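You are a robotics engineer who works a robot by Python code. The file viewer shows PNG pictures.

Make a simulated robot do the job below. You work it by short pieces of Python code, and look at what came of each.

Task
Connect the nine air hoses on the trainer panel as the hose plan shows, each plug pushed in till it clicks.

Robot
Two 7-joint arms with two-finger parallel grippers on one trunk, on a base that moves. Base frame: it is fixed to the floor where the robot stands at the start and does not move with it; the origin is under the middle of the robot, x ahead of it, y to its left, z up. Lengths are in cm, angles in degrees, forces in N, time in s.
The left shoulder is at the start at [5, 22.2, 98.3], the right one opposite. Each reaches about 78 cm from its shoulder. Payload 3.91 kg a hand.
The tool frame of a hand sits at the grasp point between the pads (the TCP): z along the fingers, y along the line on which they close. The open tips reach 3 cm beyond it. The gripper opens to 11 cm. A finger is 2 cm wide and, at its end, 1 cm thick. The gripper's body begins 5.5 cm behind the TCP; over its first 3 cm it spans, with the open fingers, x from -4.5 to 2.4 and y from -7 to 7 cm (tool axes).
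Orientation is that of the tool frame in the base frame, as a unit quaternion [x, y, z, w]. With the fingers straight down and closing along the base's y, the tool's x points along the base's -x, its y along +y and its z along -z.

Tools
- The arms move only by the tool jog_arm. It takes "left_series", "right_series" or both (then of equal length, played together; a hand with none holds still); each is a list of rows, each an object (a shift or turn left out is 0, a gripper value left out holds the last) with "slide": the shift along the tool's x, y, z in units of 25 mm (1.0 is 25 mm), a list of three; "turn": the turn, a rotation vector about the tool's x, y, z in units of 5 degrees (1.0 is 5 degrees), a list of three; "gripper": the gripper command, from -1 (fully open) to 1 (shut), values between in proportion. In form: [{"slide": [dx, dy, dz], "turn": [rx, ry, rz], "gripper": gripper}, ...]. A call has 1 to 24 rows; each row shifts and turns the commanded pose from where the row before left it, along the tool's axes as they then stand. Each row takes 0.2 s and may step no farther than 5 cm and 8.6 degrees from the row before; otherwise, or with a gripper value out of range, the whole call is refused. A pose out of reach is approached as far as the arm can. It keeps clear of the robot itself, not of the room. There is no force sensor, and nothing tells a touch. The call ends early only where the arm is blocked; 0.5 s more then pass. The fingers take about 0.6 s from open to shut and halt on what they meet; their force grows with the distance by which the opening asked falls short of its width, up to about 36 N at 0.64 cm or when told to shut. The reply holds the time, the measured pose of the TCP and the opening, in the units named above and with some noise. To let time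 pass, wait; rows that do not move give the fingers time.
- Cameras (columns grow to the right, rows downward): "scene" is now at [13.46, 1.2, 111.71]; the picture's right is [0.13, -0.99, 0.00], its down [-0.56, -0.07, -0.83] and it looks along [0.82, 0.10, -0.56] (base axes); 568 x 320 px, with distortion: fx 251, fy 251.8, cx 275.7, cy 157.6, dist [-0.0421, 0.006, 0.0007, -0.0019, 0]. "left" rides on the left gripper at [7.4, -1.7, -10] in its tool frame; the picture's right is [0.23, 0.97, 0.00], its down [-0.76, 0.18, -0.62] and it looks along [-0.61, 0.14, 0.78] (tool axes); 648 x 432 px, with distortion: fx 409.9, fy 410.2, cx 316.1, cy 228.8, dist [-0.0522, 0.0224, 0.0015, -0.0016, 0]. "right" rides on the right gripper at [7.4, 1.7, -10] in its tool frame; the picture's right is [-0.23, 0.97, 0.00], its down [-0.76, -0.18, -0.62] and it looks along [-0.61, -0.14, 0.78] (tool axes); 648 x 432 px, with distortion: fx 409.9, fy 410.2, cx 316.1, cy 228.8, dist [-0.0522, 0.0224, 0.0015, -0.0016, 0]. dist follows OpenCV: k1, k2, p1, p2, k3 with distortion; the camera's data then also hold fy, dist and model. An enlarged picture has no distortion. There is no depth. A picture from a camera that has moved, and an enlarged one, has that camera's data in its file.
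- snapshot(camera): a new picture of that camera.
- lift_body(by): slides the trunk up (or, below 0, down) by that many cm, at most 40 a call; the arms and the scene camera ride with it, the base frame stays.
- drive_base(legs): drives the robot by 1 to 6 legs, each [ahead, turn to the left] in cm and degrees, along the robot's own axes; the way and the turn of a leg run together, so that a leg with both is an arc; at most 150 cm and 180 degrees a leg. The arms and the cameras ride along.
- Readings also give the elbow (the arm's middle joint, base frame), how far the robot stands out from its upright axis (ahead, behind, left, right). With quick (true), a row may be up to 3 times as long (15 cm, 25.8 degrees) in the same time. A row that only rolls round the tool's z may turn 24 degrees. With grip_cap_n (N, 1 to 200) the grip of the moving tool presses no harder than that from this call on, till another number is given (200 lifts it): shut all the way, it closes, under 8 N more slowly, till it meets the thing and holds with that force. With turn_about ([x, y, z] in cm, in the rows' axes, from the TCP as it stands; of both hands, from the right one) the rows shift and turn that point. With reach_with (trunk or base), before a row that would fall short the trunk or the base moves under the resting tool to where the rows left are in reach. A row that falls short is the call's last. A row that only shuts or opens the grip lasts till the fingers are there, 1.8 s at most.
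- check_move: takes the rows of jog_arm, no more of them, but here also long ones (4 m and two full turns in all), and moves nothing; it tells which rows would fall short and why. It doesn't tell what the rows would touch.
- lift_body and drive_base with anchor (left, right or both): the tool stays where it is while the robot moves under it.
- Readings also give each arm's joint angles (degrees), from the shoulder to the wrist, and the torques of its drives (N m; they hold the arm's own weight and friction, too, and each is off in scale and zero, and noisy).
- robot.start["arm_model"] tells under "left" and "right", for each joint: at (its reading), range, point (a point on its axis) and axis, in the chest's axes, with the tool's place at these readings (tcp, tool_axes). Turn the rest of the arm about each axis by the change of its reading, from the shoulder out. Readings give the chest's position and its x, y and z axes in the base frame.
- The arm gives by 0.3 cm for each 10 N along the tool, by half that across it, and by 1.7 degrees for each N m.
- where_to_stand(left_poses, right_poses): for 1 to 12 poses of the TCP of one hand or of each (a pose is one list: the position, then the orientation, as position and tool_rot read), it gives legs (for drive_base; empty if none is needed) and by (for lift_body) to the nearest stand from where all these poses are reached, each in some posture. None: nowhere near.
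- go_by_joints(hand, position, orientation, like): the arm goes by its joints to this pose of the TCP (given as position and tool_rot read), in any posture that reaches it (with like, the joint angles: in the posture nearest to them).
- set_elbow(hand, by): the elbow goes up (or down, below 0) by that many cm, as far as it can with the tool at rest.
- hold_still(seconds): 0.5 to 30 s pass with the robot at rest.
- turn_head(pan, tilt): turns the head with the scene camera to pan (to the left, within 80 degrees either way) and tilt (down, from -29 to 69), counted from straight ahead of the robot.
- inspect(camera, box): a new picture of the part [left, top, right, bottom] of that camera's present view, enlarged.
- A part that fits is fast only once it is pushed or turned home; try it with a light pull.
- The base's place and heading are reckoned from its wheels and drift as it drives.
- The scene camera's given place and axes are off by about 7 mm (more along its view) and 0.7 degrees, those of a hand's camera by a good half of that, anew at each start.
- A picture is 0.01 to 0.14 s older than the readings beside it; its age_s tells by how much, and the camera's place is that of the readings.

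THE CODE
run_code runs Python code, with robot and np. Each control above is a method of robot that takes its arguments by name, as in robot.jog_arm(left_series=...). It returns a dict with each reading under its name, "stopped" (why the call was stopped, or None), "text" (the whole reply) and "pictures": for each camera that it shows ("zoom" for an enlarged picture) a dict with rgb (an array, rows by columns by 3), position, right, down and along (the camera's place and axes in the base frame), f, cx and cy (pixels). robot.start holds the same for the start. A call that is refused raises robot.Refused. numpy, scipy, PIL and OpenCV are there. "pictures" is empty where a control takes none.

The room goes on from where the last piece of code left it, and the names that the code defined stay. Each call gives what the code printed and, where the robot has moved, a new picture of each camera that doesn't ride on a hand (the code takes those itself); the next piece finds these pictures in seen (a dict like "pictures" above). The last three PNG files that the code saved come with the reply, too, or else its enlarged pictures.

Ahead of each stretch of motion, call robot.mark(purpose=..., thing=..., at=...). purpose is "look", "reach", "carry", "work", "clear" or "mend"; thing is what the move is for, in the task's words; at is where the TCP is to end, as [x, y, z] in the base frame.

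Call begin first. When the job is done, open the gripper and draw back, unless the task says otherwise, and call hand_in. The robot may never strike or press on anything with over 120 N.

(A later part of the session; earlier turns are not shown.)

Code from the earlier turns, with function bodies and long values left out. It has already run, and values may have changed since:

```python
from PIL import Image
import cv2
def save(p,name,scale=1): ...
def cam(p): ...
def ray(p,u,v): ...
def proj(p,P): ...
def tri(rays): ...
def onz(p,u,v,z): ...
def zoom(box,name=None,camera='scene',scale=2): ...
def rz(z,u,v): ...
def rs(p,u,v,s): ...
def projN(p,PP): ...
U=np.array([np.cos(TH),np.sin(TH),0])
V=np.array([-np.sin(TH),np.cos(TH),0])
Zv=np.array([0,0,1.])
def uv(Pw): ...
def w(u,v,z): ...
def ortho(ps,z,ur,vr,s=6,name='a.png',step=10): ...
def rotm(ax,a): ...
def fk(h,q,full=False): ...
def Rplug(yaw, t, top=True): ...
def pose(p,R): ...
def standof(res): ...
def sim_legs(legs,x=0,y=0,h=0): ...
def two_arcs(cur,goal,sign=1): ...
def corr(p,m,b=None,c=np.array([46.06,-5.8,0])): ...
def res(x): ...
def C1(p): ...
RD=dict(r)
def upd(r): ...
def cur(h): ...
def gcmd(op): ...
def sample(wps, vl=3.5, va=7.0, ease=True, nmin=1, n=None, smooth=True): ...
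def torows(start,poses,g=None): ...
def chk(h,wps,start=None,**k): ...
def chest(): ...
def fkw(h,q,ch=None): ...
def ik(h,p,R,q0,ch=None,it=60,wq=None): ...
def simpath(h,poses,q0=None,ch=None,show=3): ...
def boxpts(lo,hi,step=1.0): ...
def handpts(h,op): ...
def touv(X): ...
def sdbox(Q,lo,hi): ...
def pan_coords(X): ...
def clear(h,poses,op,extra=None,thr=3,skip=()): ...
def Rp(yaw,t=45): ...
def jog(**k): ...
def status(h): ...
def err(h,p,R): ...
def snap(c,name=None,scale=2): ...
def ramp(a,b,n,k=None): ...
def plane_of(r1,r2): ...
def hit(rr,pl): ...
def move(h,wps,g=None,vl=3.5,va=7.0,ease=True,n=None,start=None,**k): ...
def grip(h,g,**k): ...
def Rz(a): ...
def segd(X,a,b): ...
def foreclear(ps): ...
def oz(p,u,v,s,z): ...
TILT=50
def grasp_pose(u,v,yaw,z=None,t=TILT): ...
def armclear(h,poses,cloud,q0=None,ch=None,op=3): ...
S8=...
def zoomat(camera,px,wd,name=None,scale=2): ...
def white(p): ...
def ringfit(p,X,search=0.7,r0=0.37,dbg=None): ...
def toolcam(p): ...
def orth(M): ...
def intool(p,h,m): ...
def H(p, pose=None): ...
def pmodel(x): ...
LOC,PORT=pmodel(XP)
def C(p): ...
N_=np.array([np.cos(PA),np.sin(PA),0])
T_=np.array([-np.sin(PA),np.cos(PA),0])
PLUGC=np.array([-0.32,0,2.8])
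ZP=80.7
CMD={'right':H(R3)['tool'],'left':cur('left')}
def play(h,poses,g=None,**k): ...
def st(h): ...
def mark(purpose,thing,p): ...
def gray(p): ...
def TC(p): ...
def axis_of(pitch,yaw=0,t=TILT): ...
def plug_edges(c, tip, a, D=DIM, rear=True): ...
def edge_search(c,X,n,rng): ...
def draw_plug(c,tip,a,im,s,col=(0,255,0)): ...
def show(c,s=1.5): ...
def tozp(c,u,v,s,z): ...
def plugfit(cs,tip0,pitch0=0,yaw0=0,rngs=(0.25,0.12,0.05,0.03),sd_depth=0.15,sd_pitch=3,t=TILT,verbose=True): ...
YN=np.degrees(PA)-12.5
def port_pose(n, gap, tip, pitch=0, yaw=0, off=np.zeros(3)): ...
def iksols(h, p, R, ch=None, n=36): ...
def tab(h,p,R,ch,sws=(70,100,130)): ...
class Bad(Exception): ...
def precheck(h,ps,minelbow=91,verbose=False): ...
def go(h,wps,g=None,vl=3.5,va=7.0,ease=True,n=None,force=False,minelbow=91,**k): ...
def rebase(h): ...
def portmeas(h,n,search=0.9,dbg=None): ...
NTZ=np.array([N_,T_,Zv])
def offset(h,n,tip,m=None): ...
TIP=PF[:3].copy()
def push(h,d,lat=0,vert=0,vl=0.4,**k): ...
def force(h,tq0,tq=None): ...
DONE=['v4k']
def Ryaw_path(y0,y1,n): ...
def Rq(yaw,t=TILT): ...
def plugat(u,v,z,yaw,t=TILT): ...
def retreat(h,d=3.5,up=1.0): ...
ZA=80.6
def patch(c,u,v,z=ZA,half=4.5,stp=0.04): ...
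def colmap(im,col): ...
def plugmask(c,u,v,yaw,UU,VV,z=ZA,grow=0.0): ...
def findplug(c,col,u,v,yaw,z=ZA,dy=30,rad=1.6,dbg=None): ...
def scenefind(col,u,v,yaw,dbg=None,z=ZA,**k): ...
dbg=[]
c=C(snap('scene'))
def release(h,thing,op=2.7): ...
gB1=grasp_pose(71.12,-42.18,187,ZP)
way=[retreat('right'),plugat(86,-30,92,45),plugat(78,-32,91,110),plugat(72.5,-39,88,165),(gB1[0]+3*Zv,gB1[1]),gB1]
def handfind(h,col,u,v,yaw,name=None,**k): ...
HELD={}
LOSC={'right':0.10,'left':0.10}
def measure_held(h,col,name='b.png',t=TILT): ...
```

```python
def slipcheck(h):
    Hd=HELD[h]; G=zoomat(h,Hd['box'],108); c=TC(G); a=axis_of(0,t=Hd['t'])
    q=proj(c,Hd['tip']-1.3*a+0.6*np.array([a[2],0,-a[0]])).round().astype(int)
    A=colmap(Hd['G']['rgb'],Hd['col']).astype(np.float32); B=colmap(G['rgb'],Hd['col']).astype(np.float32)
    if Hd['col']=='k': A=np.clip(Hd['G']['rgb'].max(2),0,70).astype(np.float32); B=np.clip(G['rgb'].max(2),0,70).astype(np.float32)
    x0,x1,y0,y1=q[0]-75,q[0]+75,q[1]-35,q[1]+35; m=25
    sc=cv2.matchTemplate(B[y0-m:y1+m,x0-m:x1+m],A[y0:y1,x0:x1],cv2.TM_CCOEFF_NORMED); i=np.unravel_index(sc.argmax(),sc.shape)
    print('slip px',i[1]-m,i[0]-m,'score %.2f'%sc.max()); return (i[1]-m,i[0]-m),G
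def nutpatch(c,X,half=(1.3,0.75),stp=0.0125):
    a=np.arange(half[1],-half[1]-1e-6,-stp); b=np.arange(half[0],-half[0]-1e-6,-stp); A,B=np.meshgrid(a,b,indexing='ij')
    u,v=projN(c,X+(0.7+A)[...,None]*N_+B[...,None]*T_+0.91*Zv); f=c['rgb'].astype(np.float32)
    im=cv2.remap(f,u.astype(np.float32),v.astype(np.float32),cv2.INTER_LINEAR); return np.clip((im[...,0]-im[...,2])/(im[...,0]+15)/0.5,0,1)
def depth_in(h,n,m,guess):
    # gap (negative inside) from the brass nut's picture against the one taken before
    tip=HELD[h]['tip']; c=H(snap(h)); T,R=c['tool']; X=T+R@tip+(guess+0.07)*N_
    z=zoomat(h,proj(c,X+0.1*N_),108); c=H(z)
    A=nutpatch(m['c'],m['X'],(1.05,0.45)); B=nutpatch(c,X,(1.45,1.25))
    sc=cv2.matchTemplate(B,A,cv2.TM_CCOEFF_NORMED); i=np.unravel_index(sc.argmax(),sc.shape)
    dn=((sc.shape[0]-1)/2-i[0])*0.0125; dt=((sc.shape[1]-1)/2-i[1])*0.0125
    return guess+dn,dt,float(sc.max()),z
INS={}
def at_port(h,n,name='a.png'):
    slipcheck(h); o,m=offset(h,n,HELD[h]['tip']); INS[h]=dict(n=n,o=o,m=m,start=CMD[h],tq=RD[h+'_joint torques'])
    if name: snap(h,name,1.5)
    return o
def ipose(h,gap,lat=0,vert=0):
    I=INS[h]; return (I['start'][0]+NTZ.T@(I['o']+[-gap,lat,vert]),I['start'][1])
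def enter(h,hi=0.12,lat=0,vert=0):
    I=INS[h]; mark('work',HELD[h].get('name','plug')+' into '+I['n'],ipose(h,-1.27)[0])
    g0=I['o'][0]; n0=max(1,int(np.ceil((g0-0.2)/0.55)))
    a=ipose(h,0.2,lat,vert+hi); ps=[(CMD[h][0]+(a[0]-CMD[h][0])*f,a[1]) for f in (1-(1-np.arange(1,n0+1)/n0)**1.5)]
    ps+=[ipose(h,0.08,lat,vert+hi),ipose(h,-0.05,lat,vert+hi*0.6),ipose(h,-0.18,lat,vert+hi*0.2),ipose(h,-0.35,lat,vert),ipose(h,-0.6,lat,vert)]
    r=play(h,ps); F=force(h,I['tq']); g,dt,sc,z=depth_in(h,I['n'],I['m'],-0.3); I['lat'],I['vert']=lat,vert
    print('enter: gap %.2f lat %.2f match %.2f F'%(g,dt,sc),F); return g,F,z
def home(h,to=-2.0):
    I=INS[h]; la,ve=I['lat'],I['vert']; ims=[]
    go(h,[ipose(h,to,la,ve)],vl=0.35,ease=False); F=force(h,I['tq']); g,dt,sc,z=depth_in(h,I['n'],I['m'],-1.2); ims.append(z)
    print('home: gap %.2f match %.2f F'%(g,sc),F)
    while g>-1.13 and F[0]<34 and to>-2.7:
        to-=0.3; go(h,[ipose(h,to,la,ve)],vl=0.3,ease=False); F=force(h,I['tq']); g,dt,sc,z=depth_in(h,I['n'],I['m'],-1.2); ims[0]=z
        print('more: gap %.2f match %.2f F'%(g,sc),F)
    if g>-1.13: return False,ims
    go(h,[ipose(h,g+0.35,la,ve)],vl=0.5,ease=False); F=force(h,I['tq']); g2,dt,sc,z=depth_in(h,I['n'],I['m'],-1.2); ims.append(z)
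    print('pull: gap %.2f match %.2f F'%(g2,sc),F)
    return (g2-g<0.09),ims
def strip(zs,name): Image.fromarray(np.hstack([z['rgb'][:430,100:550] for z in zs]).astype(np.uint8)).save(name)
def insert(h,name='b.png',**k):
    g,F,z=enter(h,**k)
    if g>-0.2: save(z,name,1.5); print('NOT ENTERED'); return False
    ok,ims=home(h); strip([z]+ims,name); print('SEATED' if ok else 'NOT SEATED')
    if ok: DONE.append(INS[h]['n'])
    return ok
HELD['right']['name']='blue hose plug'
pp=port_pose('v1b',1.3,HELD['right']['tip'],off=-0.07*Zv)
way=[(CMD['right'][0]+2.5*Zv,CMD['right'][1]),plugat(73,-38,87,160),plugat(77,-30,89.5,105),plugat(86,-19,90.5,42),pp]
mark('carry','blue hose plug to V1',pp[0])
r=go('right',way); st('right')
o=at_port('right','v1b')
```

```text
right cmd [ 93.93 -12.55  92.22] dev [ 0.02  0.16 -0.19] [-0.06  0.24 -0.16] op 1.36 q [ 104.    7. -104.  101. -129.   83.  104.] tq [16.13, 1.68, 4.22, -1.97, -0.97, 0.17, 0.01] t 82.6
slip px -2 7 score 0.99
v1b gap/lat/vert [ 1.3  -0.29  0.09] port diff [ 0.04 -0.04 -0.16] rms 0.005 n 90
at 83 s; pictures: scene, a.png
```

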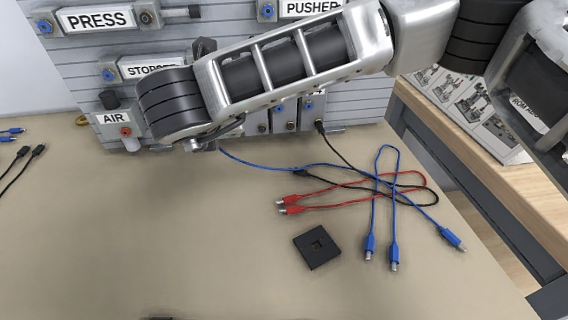

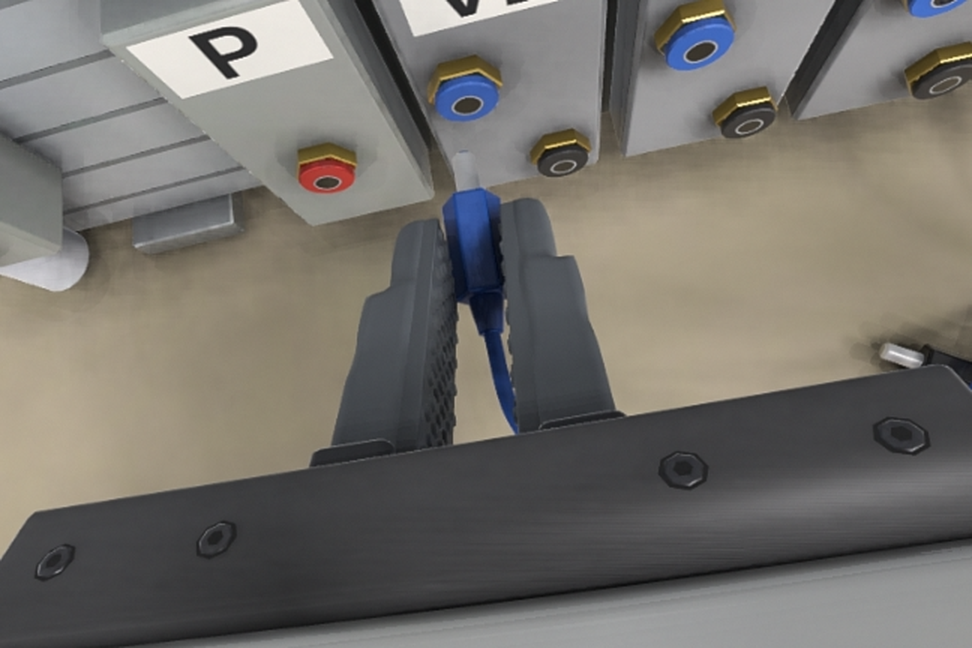

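```python
s_,G=slipcheck('right'); G0=HELD['right']['G']
Image.fromarray(np.hstack([G0['rgb'][:,100:550],G['rgb'][:,100:550],(G0['rgb'][:,100:550]//2+G['rgb'][:,100:550]//2)]).astype(np.uint8)).save('a.png')
for n in ('v2b','v1k','p'): offset('right',n,HELD['right']['tip'])
```

```text
slip px -2 7 score 0.99
v2b gap/lat/vert [ 1.31 -6.33  0.08] port diff [ 0.05 -0.09 -0.18] rms 0.005 n 90
v1k gap/lat/vert [ 1.33 -2.69 -4.55] port diff [ 0.07 -0.05 -0.22] rms 0.004 n 90
p gap/lat/vert [ 1.3   4.56 -2.11] port diff [ 0.05 -0.01 -0.17] rms 0.004 n 90
at 83 s; pictures: a.png
```

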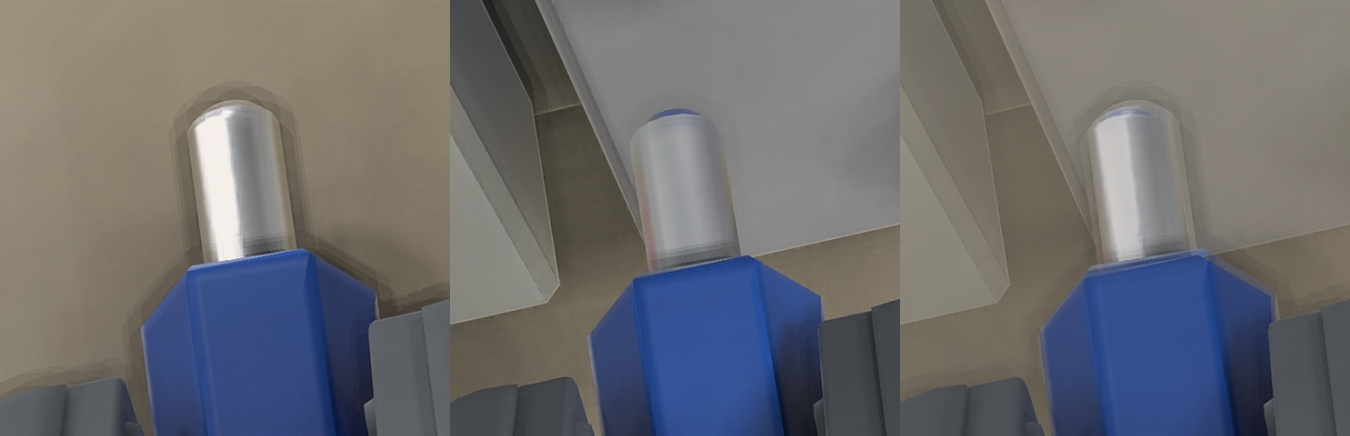

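```python
def shift_tip(h,dx,dy):
    c=TC(HELD[h]['G']); d=(HELD[h]['tip']-c['position'])@c['along']
    HELD[h]['tip']=HELD[h]['tip']+(dx*c['right']+dy*c['down'])*d/c['f']
shift_tip('right',-7,8)
o,m=offset('right','v1b',HELD['right']['tip']); INS['right'].update(o=o,m=m)
ok=insert('right')
```

```text
v1b gap/lat/vert [ 1.35 -0.34  0.09] port diff [ 0.04 -0.04 -0.16] rms 0.005 n 90
enter: gap -0.38 lat 0.00 match 0.98 F [ 2.55 -3.01  0.94]
home: gap -1.27 match 0.96 F [15.75  0.77  0.49]
pull: gap -1.29 match 0.96 F [-8.93 -5.36  2.55]
SEATED
at 87 s; pictures: scene, b.png
```

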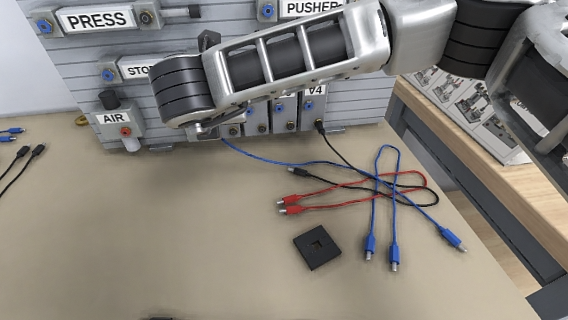

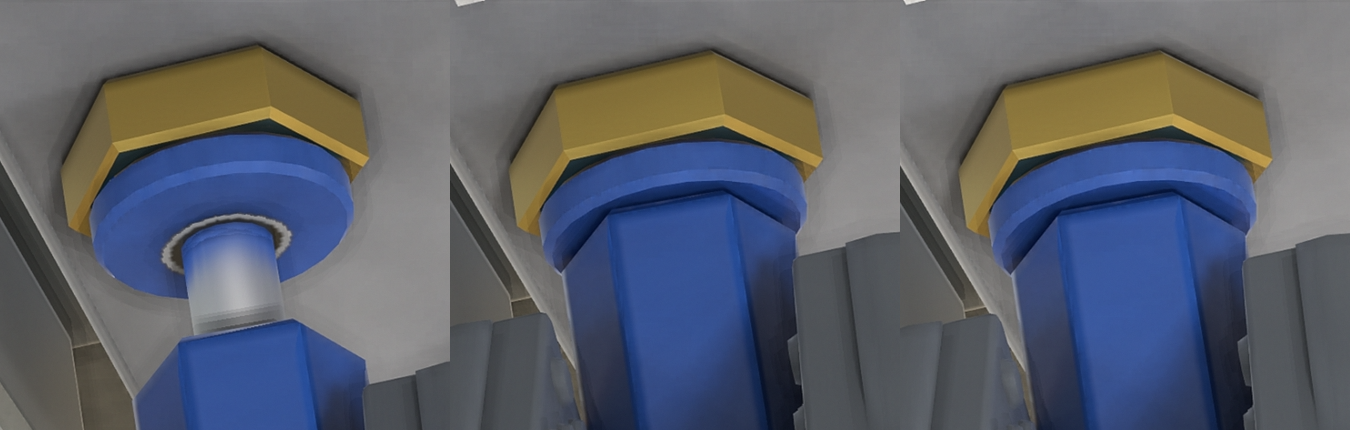

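```python
def pick(h,col,u,v,yaw,way,name,op=2.9,t=TILT,hover=3,z=None,tol=0.45,**k):
    g=grasp_pose(u,v,yaw,ZP if z is None else z,t); mark('reach',name,g[0])
    go(h,list(way)+[(g[0]+hover*Zv,g[1]),g],g=gcmd(op),**k); st(h)
    (u2,v2,y2),sc=handfind(h,col,u,v,yaw,'a.png'); d=np.array([np.cos(np.radians(yaw)),np.sin(np.radians(yaw))])
    ax=(u2-u)*d[0]+(v2-v)*d[1]; la=-(u2-u)*d[1]+(v2-v)*d[0]; print('found ax %.2f lat %.2f dyaw %.0f sc %.2f'%(ax,la,y2-yaw,sc))
    if sc<0.5 or abs(la)>0.7 or not(-0.3<ax<tol) or abs(y2-yaw)>20: print('CHECK'); return False
    grip(h,1); print('opening',RD[h+'_opening'])
    if not 1.1<RD[h+'_opening']<1.6: return False
    measure_held(h,col,t=t); HELD[h]['name']=name; return True
def carry(h,n,way,gap=1.3,lift=2.5,**k):
    Hd=HELD[h]; R=Rp(YN,Hd['t']); pp=(PORT[n]-0.1*Zv-(gap+0.07)*N_-R@Hd['tip'],R)
    mark('carry',Hd['name']+' to '+n,pp[0])
    go(h,[(CMD[h][0]+lift*Zv,CMD[h][1])]+list(way)+[pp],**k); st(h)
    (dx,dy),G=slipcheck(h); Hd['G2']=G
    if abs(dx)>8 or abs(dy)>20: print('SLIP')
    else: shift_tip(h,dx*2,dy)
    o,m=offset(h,n,Hd['tip']); INS[h]=dict(n=n,o=o,m=m,start=CMD[h],tq=RD[h+'_joint torques']); snap(h,'a.png',1.5)
    return abs(dx)<=8 and abs(dy)<=20 and m['f']['n']>60 and m['f']['rms']<0.008 and abs(o[1])<0.7 and abs(o[2])<0.5
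res,sc=scenefind('b',71.58,-36.94,150); print(res,sc)
release('right','blue hose plug in V1')
ok=pick('right','b',res[0],res[1],res[2],[retreat('right'),plugat(86,-20,95,40),plugat(77,-31,90,105)],'blue hose plug')
```

```text
[ 71.56 -36.88 151.  ] 0.8335359692573547
right cmd [ 73.26 -37.82  82.74] dev [-0.07 -0.03  0.01] [-0.01  0.23  0.  ] op 2.9 q [  88.   61. -105.  105.  -48.   92. -113.] tq [12.79, 1.03, 3.88, 0.41, 1.05, 0.33, 0.07] t 93.3
found ax 0.00 lat 0.12 dyaw 0 sc 0.80
opening 1.36
plug tip [1.21 0.03 4.71] pitch 0.0 yaw 0.5 depth shift -0.03 med res 0.10 outl 2 / 27
prior [ 1.2  -0.09  4.73] z 82.73 82.74
at 94 s; pictures: scene, a.png, b.png
```

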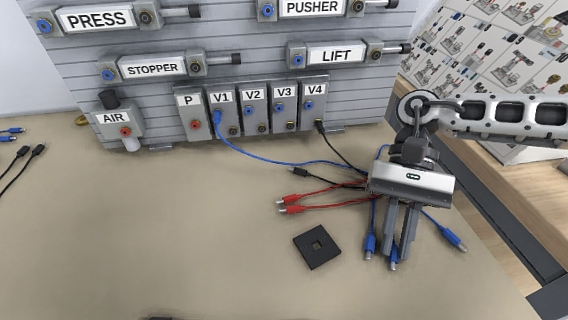

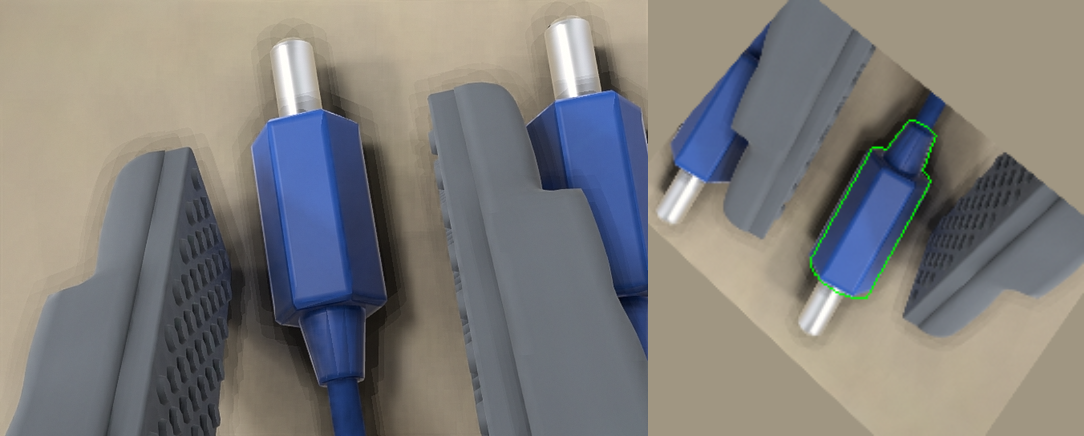

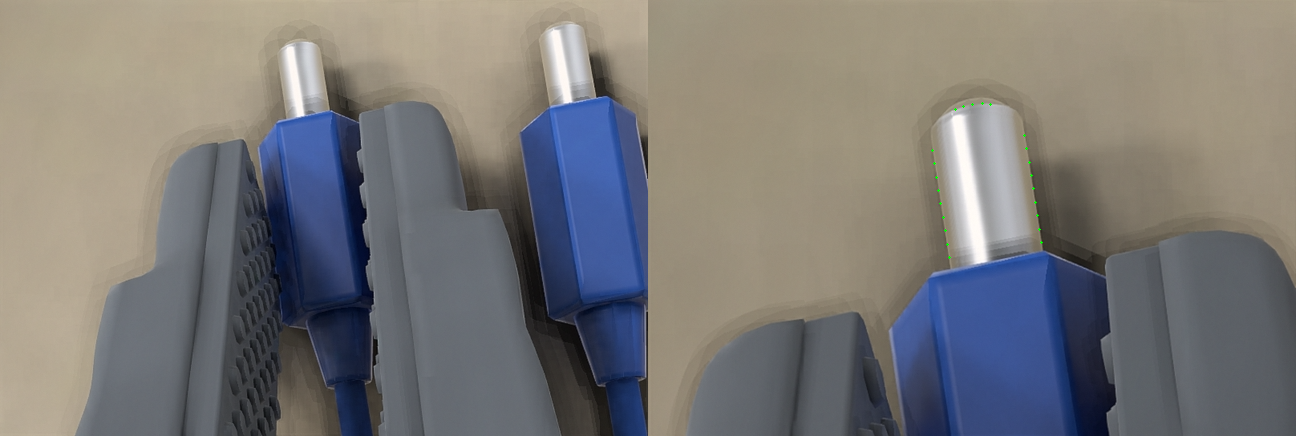

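```python
ok=carry('right','v4b',[plugat(75,-33,87.5,115),plugat(84,-29,90.5,50)])
if ok: ok=insert('right')
```

```text
right cmd [ 93.51 -30.58  92.21] dev [ 0.05  0.16 -0.02] [ 0.01 -0.11  0.01] op 1.36 q [  99.   45. -100.  124. -137.   78.   89.] tq [13.61, -0.07, 4.3, -1.42, -0.94, 0.11, 0.06] t 99.3
slip px 0 5 score 0.99
v4b gap/lat/vert [ 1.37 -0.24  0.11] port diff [ 0.04 -0.09 -0.07] rms 0.005 n 90
enter: gap -0.40 lat 0.01 match 0.97 F [3.99 0.43 0.51]
home: gap -1.26 match 0.95 F [19.5   3.18 -1.24]
pull: gap -1.27 match 0.96 F [-8.6  -0.7   2.03]
SEATED
at 104 s; pictures: scene, a.png, b.png
```

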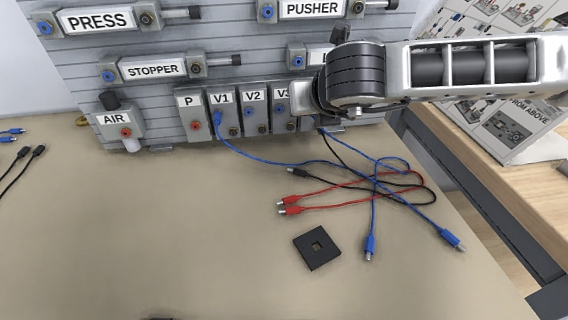

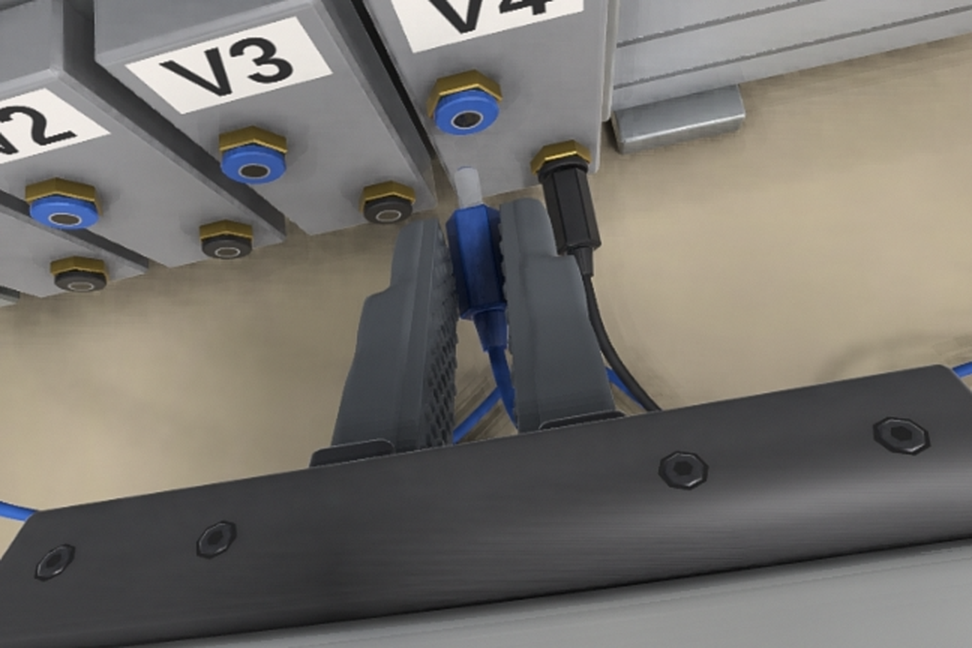

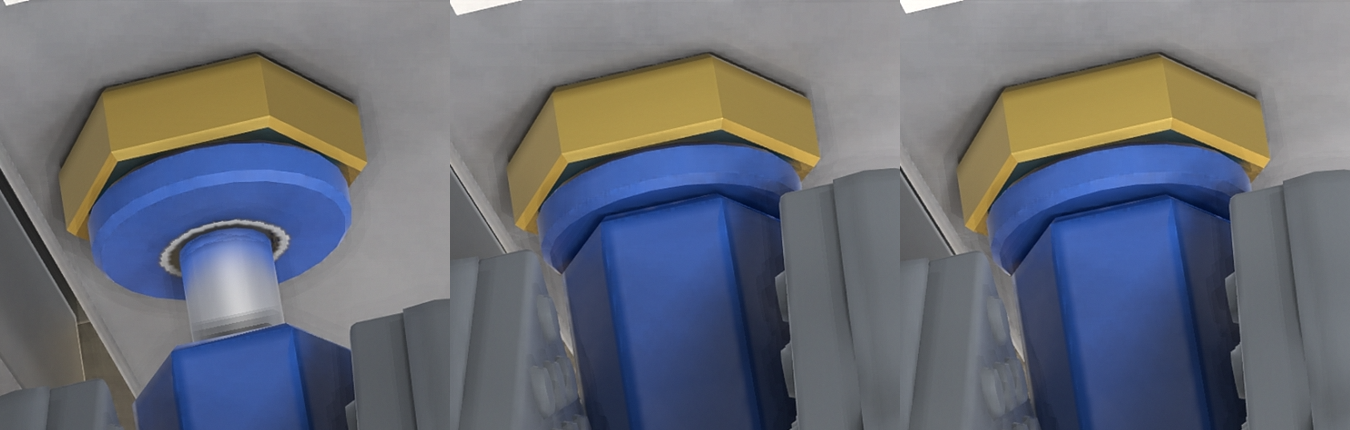

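```python
def base_now(): return tuple(RD['robot x, y, heading'])
def stand(res):
    if res.get('legs') is None: return None
    x,y,h=sim_legs(res['legs'],*base_now()); return uv([x,y,0])[:2].round(1),round(h-12.5,1),res['by']
def Rdir(d,yhint):
    z=d[0]*U+d[1]*V+d[2]*Zv; z/=np.linalg.norm(z); y=np.cross(z,Zv); y/=np.linalg.norm(y); x=np.cross(y,z)
    if x[2]<0: x,y=-x,-y
    return np.column_stack([x,y,z])
for nm,(p,R) in dict(blue1=grasp_pose(116.1,41.1,-90,ZP),blue1b=grasp_pose(119.7,41,-90,ZP),blue1c=grasp_pose(124,41,-90,ZP),blue1d=grasp_pose(128,41,-90,ZP),blue2=grasp_pose(111.5,64.3,-124,ZP),
   hid=grasp_pose(117.5,-6,-78,ZP),hid2=grasp_pose(117.5,-6,-85,ZP,60)).items():
    res=robot.where_to_stand(left_poses=[pose(p,R)]); print(nm,stand(res),res['text'].replace('\n',' '))
res=robot.where_to_stand(right_poses=[pose(*port_pose('air',-1.3,TIP))]); print(stand(res),res['text'])
```

```text
blue1 (array([43.6, 59.5]), -89.6, -10.0) legs: [[0.0, -90.0], [-75.0, 0.0]] by: -10.0
blue1b (array([43.6, 59.5]), -89.6, -10.0) legs: [[0.0, -90.0], [-75.0, 0.0]] by: -10.0
blue1c None legs: None by: None
blue1d None legs: None by: None
blue2 None legs: None by: None
hid (array([36.4, 14.5]), -89.6, -10.0) legs: [[0.0, -76.0], [-30.92, 0.0], [0.0, -14.0]] by: -10.0
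hid2 None legs: None by: None
(array([44. , -0.5]), 0.4, 0.0) legs: [[0.0, -90.0], [-15.0, 0.0], [0.0, 90.0]]
by: 0.0
at 104 s; pictures: scene
```

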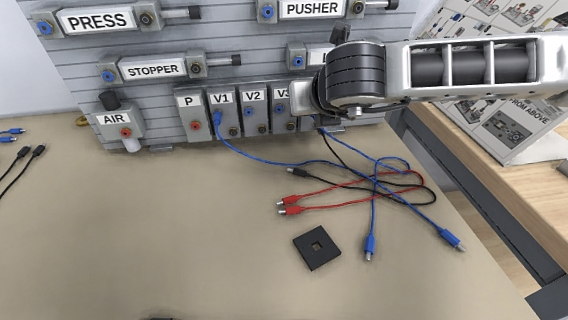

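```python
r1,sc=scenefind('r',84.7,-24.06,98); r2,sc2=scenefind('r',82.44,-24.1,86); print(r1,r2,sc,sc2)
release('right','blue hose plug in V4')
ok=pick('right','r',r1[0]+0.15,r1[1],r1[2]-3,[retreat('right'),plugat(89,-28,93,35),plugat(85.5,-25.5,88,80)],'red hose plug',op=2.05,hover=2.5,vl=3)
```

```text
[ 84.72 -23.96  98.  ] [ 82.46 -23.96  87.  ] 0.8514354825019836 0.8813667893409729
right cmd [ 85.04 -25.89  82.74] dev [0.1  0.07 0.51] [-0.06  0.77  0.27] op 2.03 q [ 80.  55. -95. 105. -53.  48. -66.] tq [6.47, 1.08, 0.47, -0.24, -0.99, 0.69, -0.23] t 108.3
found ax -0.01 lat 0.14 dyaw 3 sc 0.80
opening 1.36
plug tip [1.3  0.   4.72] pitch -0.0 yaw -0.2 depth shift -0.00 med res 0.08 outl 0 / 27
prior [ 1.27 -0.06  4.7 ] z 82.68 82.74
at 109 s; pictures: scene, a.png, b.png
```

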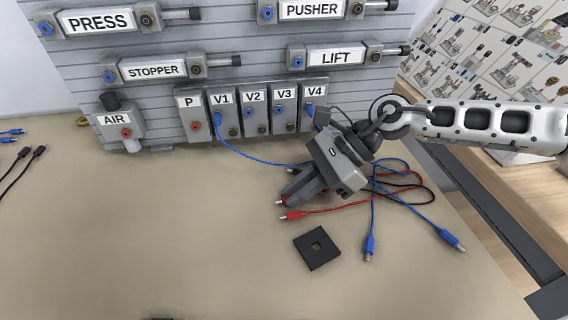

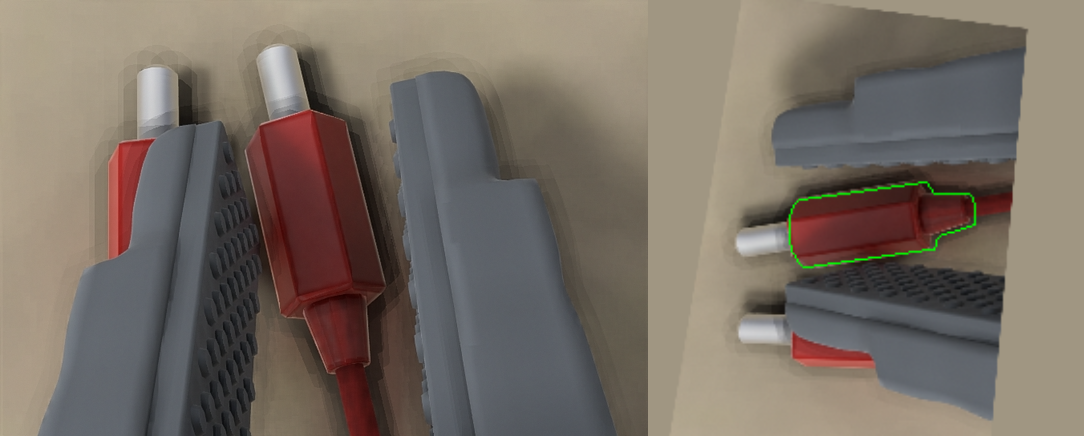

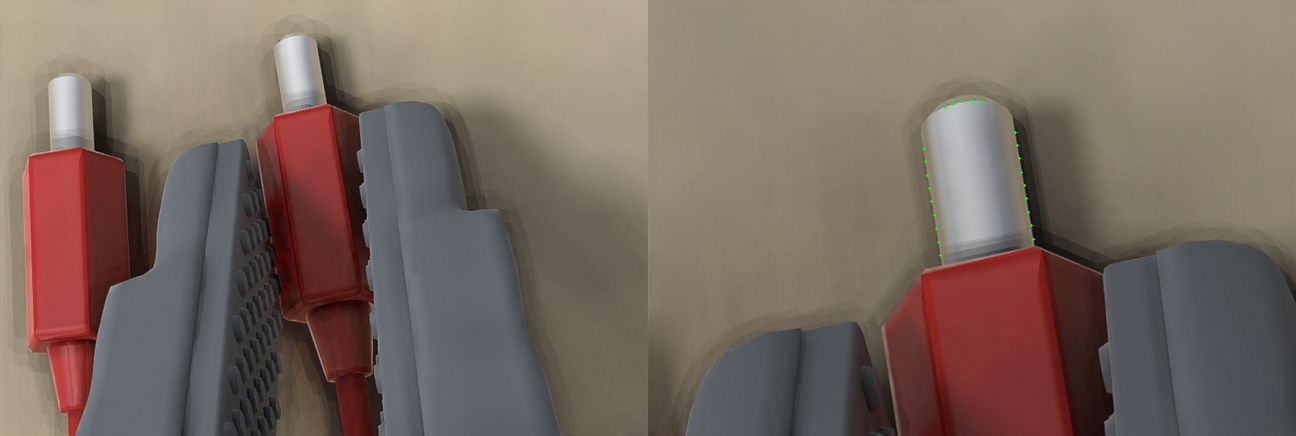

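```python
ok=carry('right','p',[plugat(85,-16,86,70),plugat(89,-8.5,88,25)],lift=2)
if ok: ok=insert('right')
```

```text
right cmd [94.54 -7.82 89.95] dev [-0.09  0.09 -0.08] [ 0.04  0.09 -0.1 ] op 1.36 q [  90.    0.  -94.   91. -140.   90.   96.] tq [16.64, 0.28, 4.42, -0.62, -1.05, 0.18, 0.09] t 112.5
slip px 1 5 score 0.99
p gap/lat/vert [ 1.3  -0.23  0.08] port diff [-0.06 -0.14 -0.07] rms 0.005 n 90
enter: gap -0.39 lat 0.01 match 0.98 F [ 5.66  2.13 -3.26]
home: gap -1.27 match 0.96 F [17.67  6.49 -3.33]
pull: gap -1.29 match 0.97 F [-7.33 -2.92 -0.48]
SEATED
at 116 s; pictures: scene, a.png, b.png
```

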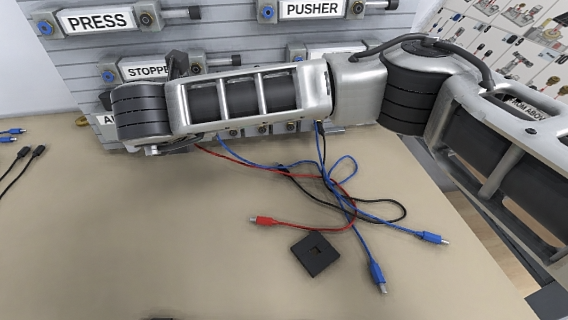

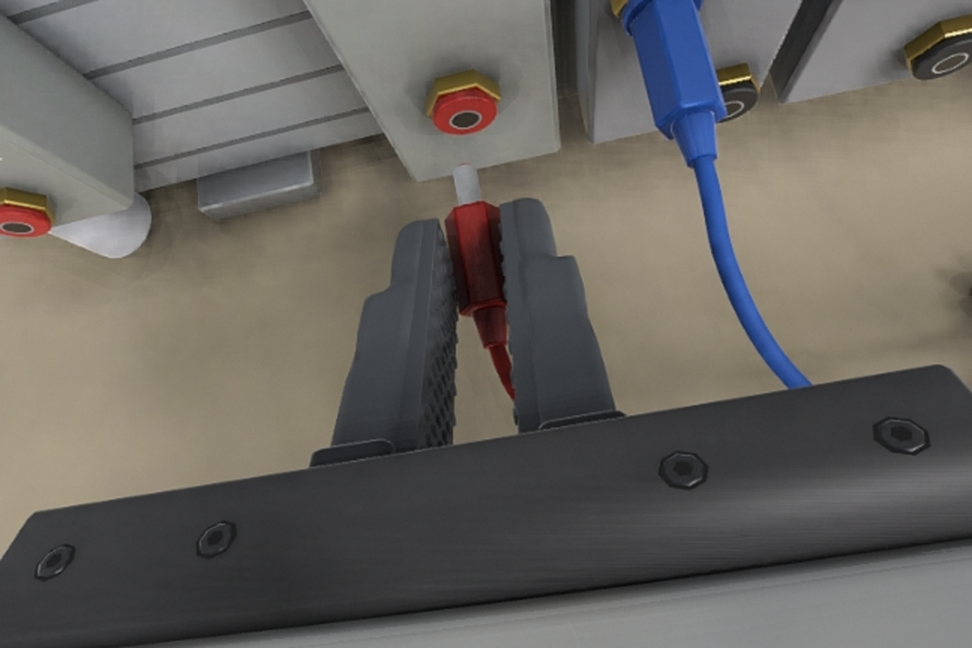

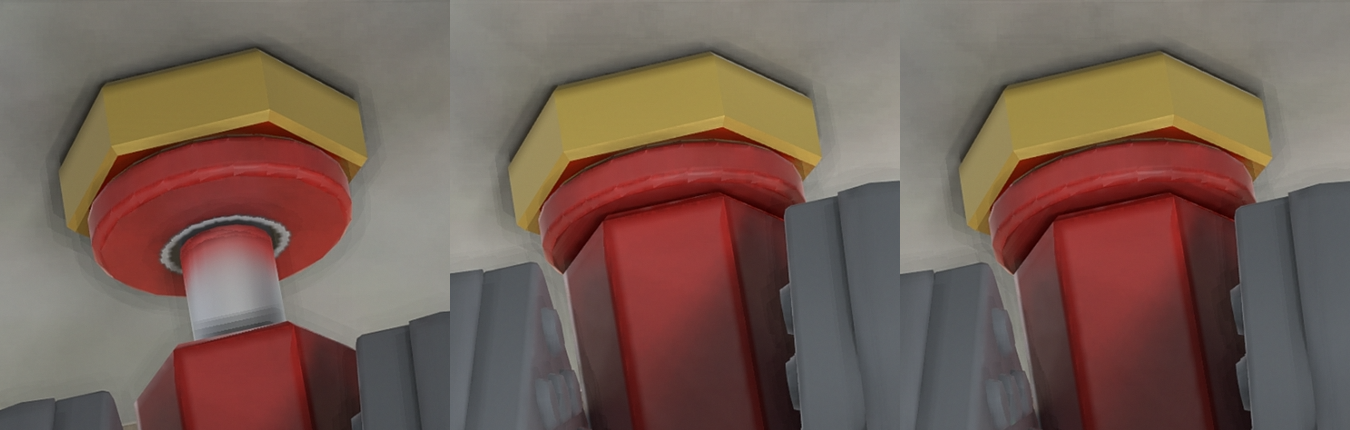

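```python
Zp2=zoom([230,115,460,305],'a.png')
ortho([C(Zp2)],80.6,(62,102),(-56,-8),22,'b.png',step=5);
ortho([C(S8)],80.6,(62,102),(-56,-8),22,'c.png',step=5);
```

```text
at 116 s; pictures: a.png, b.png, c.png
```

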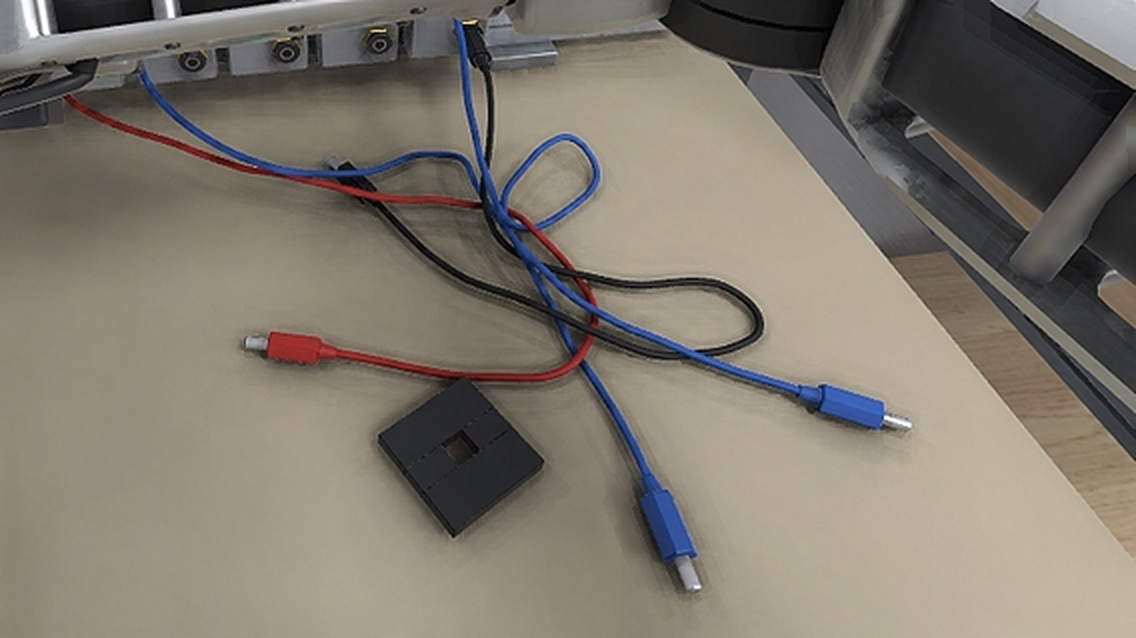

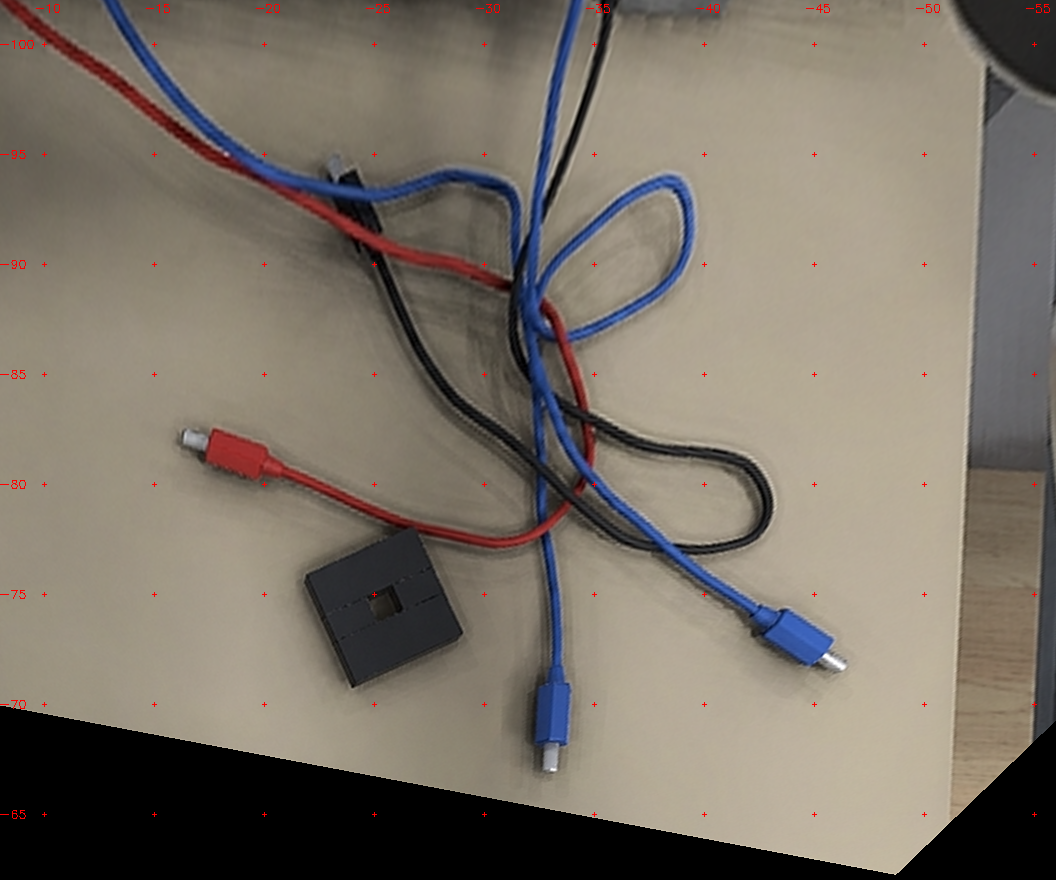

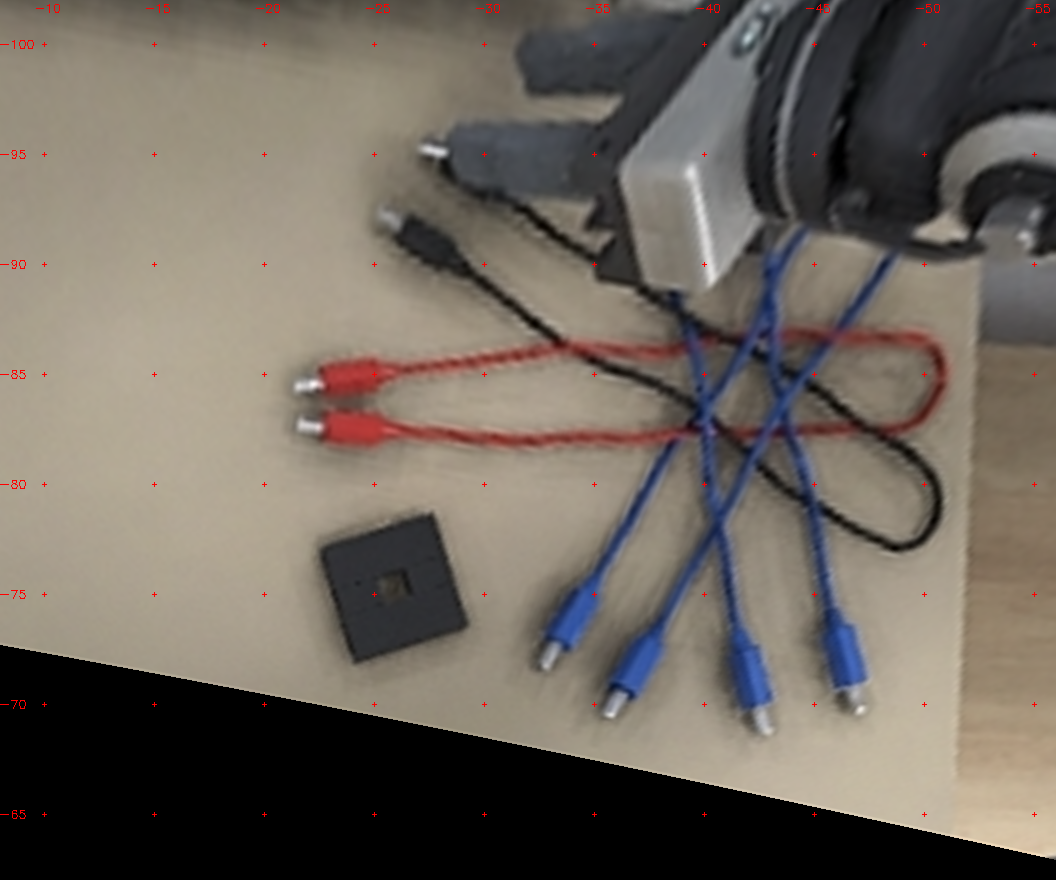

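```python
Zx=zoomat('scene',(340,190),94); save(Zx,'a.png',2.4)
Zy=zoomat('scene',(340,212),94); save(Zy,'b.png',2.4)
```

```text
at 116 s; pictures: a.png, b.png
```

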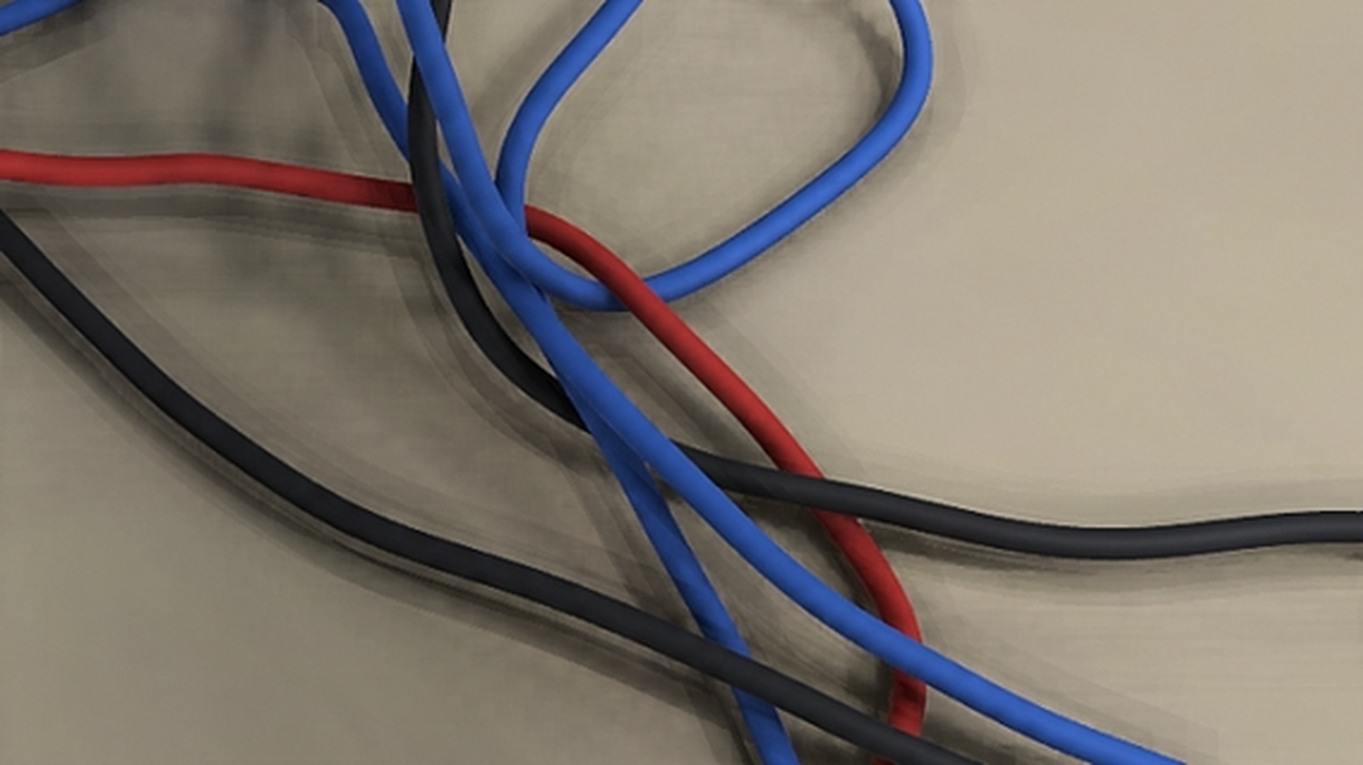

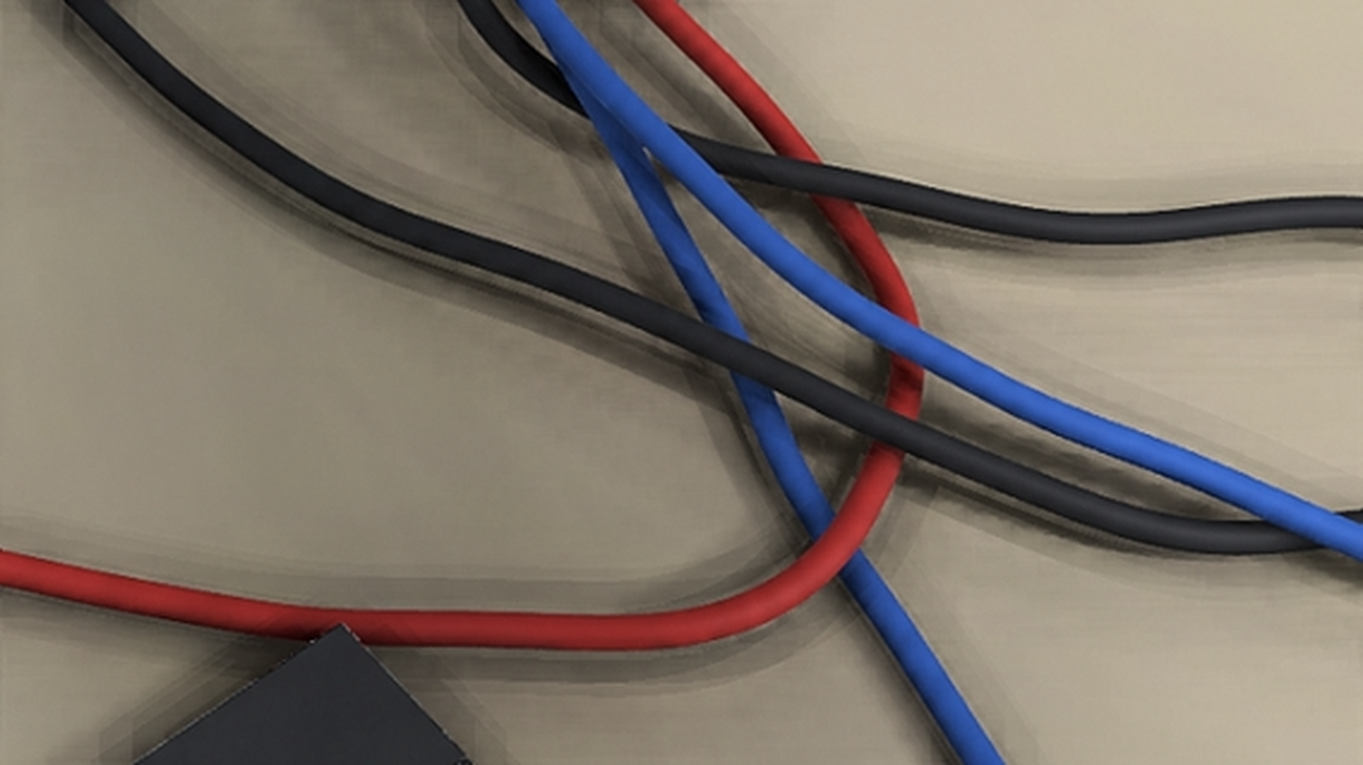

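```python
mark('look','front black hose',CMD['right'][0])
upd(robot.turn_head(pan=0, tilt=58))
S10=snap('scene','a.png',2.2)
ortho([C(S10)],80.4,(54,102),(-52,32),14,'b.png',step=5);
```

```text
at 118 s; pictures: scene, a.png, b.png
```

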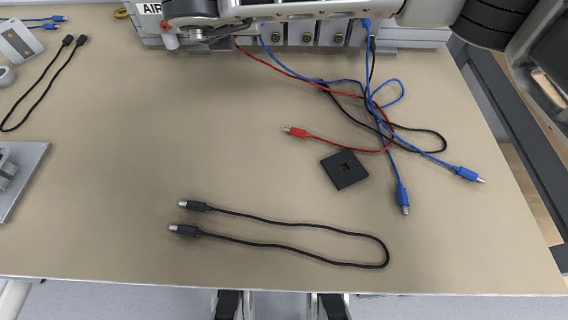

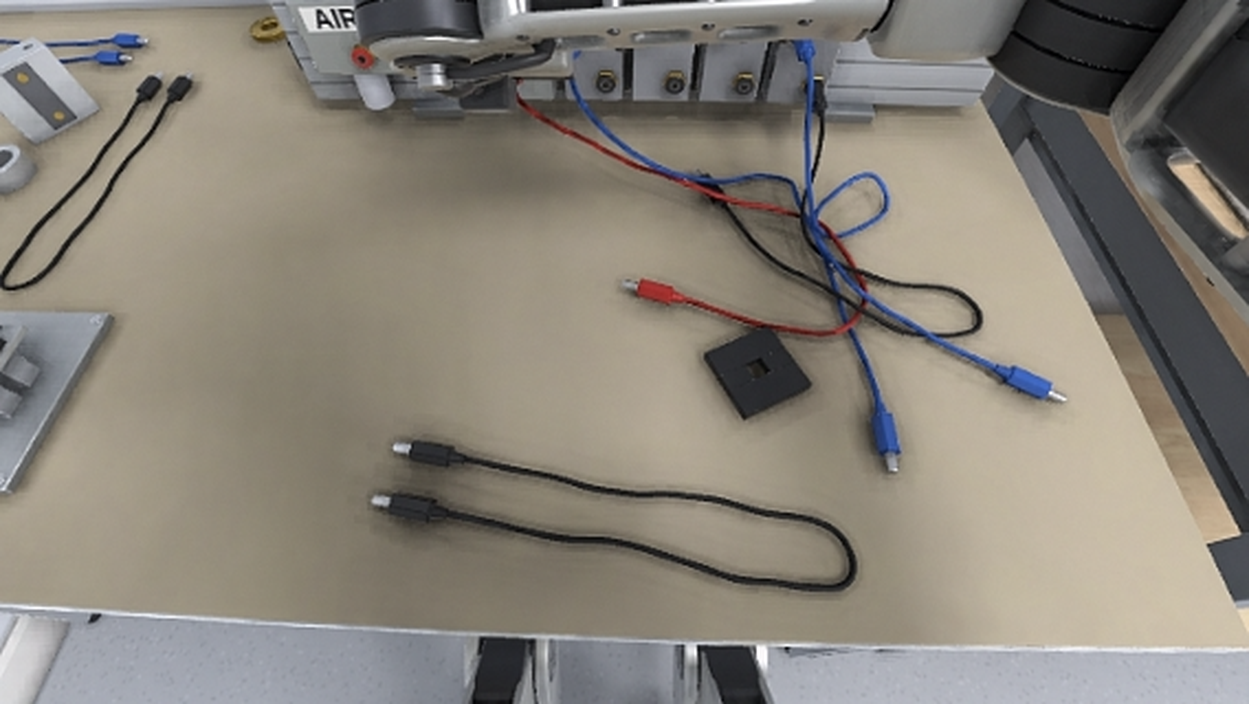

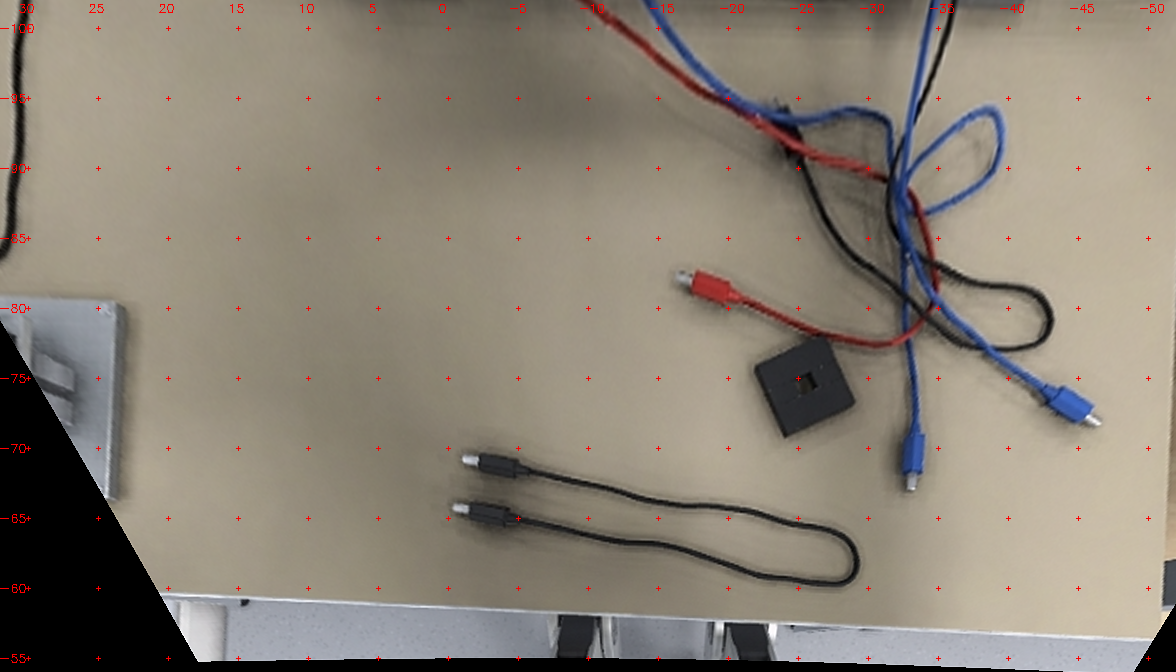

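```python
for n in PORT: PORT[n]=PORT[n]+NTZ.T@np.array([0.02,-0.08,-0.02])
res,sc=scenefind('k',68.8,-3.5,82); print(res,sc)
release('right','red hose plug in P')
ok=pick('right','k',res[0],res[1],res[2],[retreat('right'),plugat(85,-4,92,35),plugat(73,-3,87,72)],'black hose plug')
```

```text
[68.5  -3.76 80.  ] 0.849246621131897
right cmd [68.16 -5.67 82.74] dev [ 0.02 -0.09  0.03] [0.14 0.16 0.06] op 2.94 q [  78.   21. -105.  135. -149.   47.   53.] tq [11.01, 0.68, 3.38, 2.14, -0.38, -0.5, -0.03] t 121.7
found ax -0.76 lat -0.40 dyaw -5 sc 0.63
CHECK
at 122 s; pictures: scene, a.png
```

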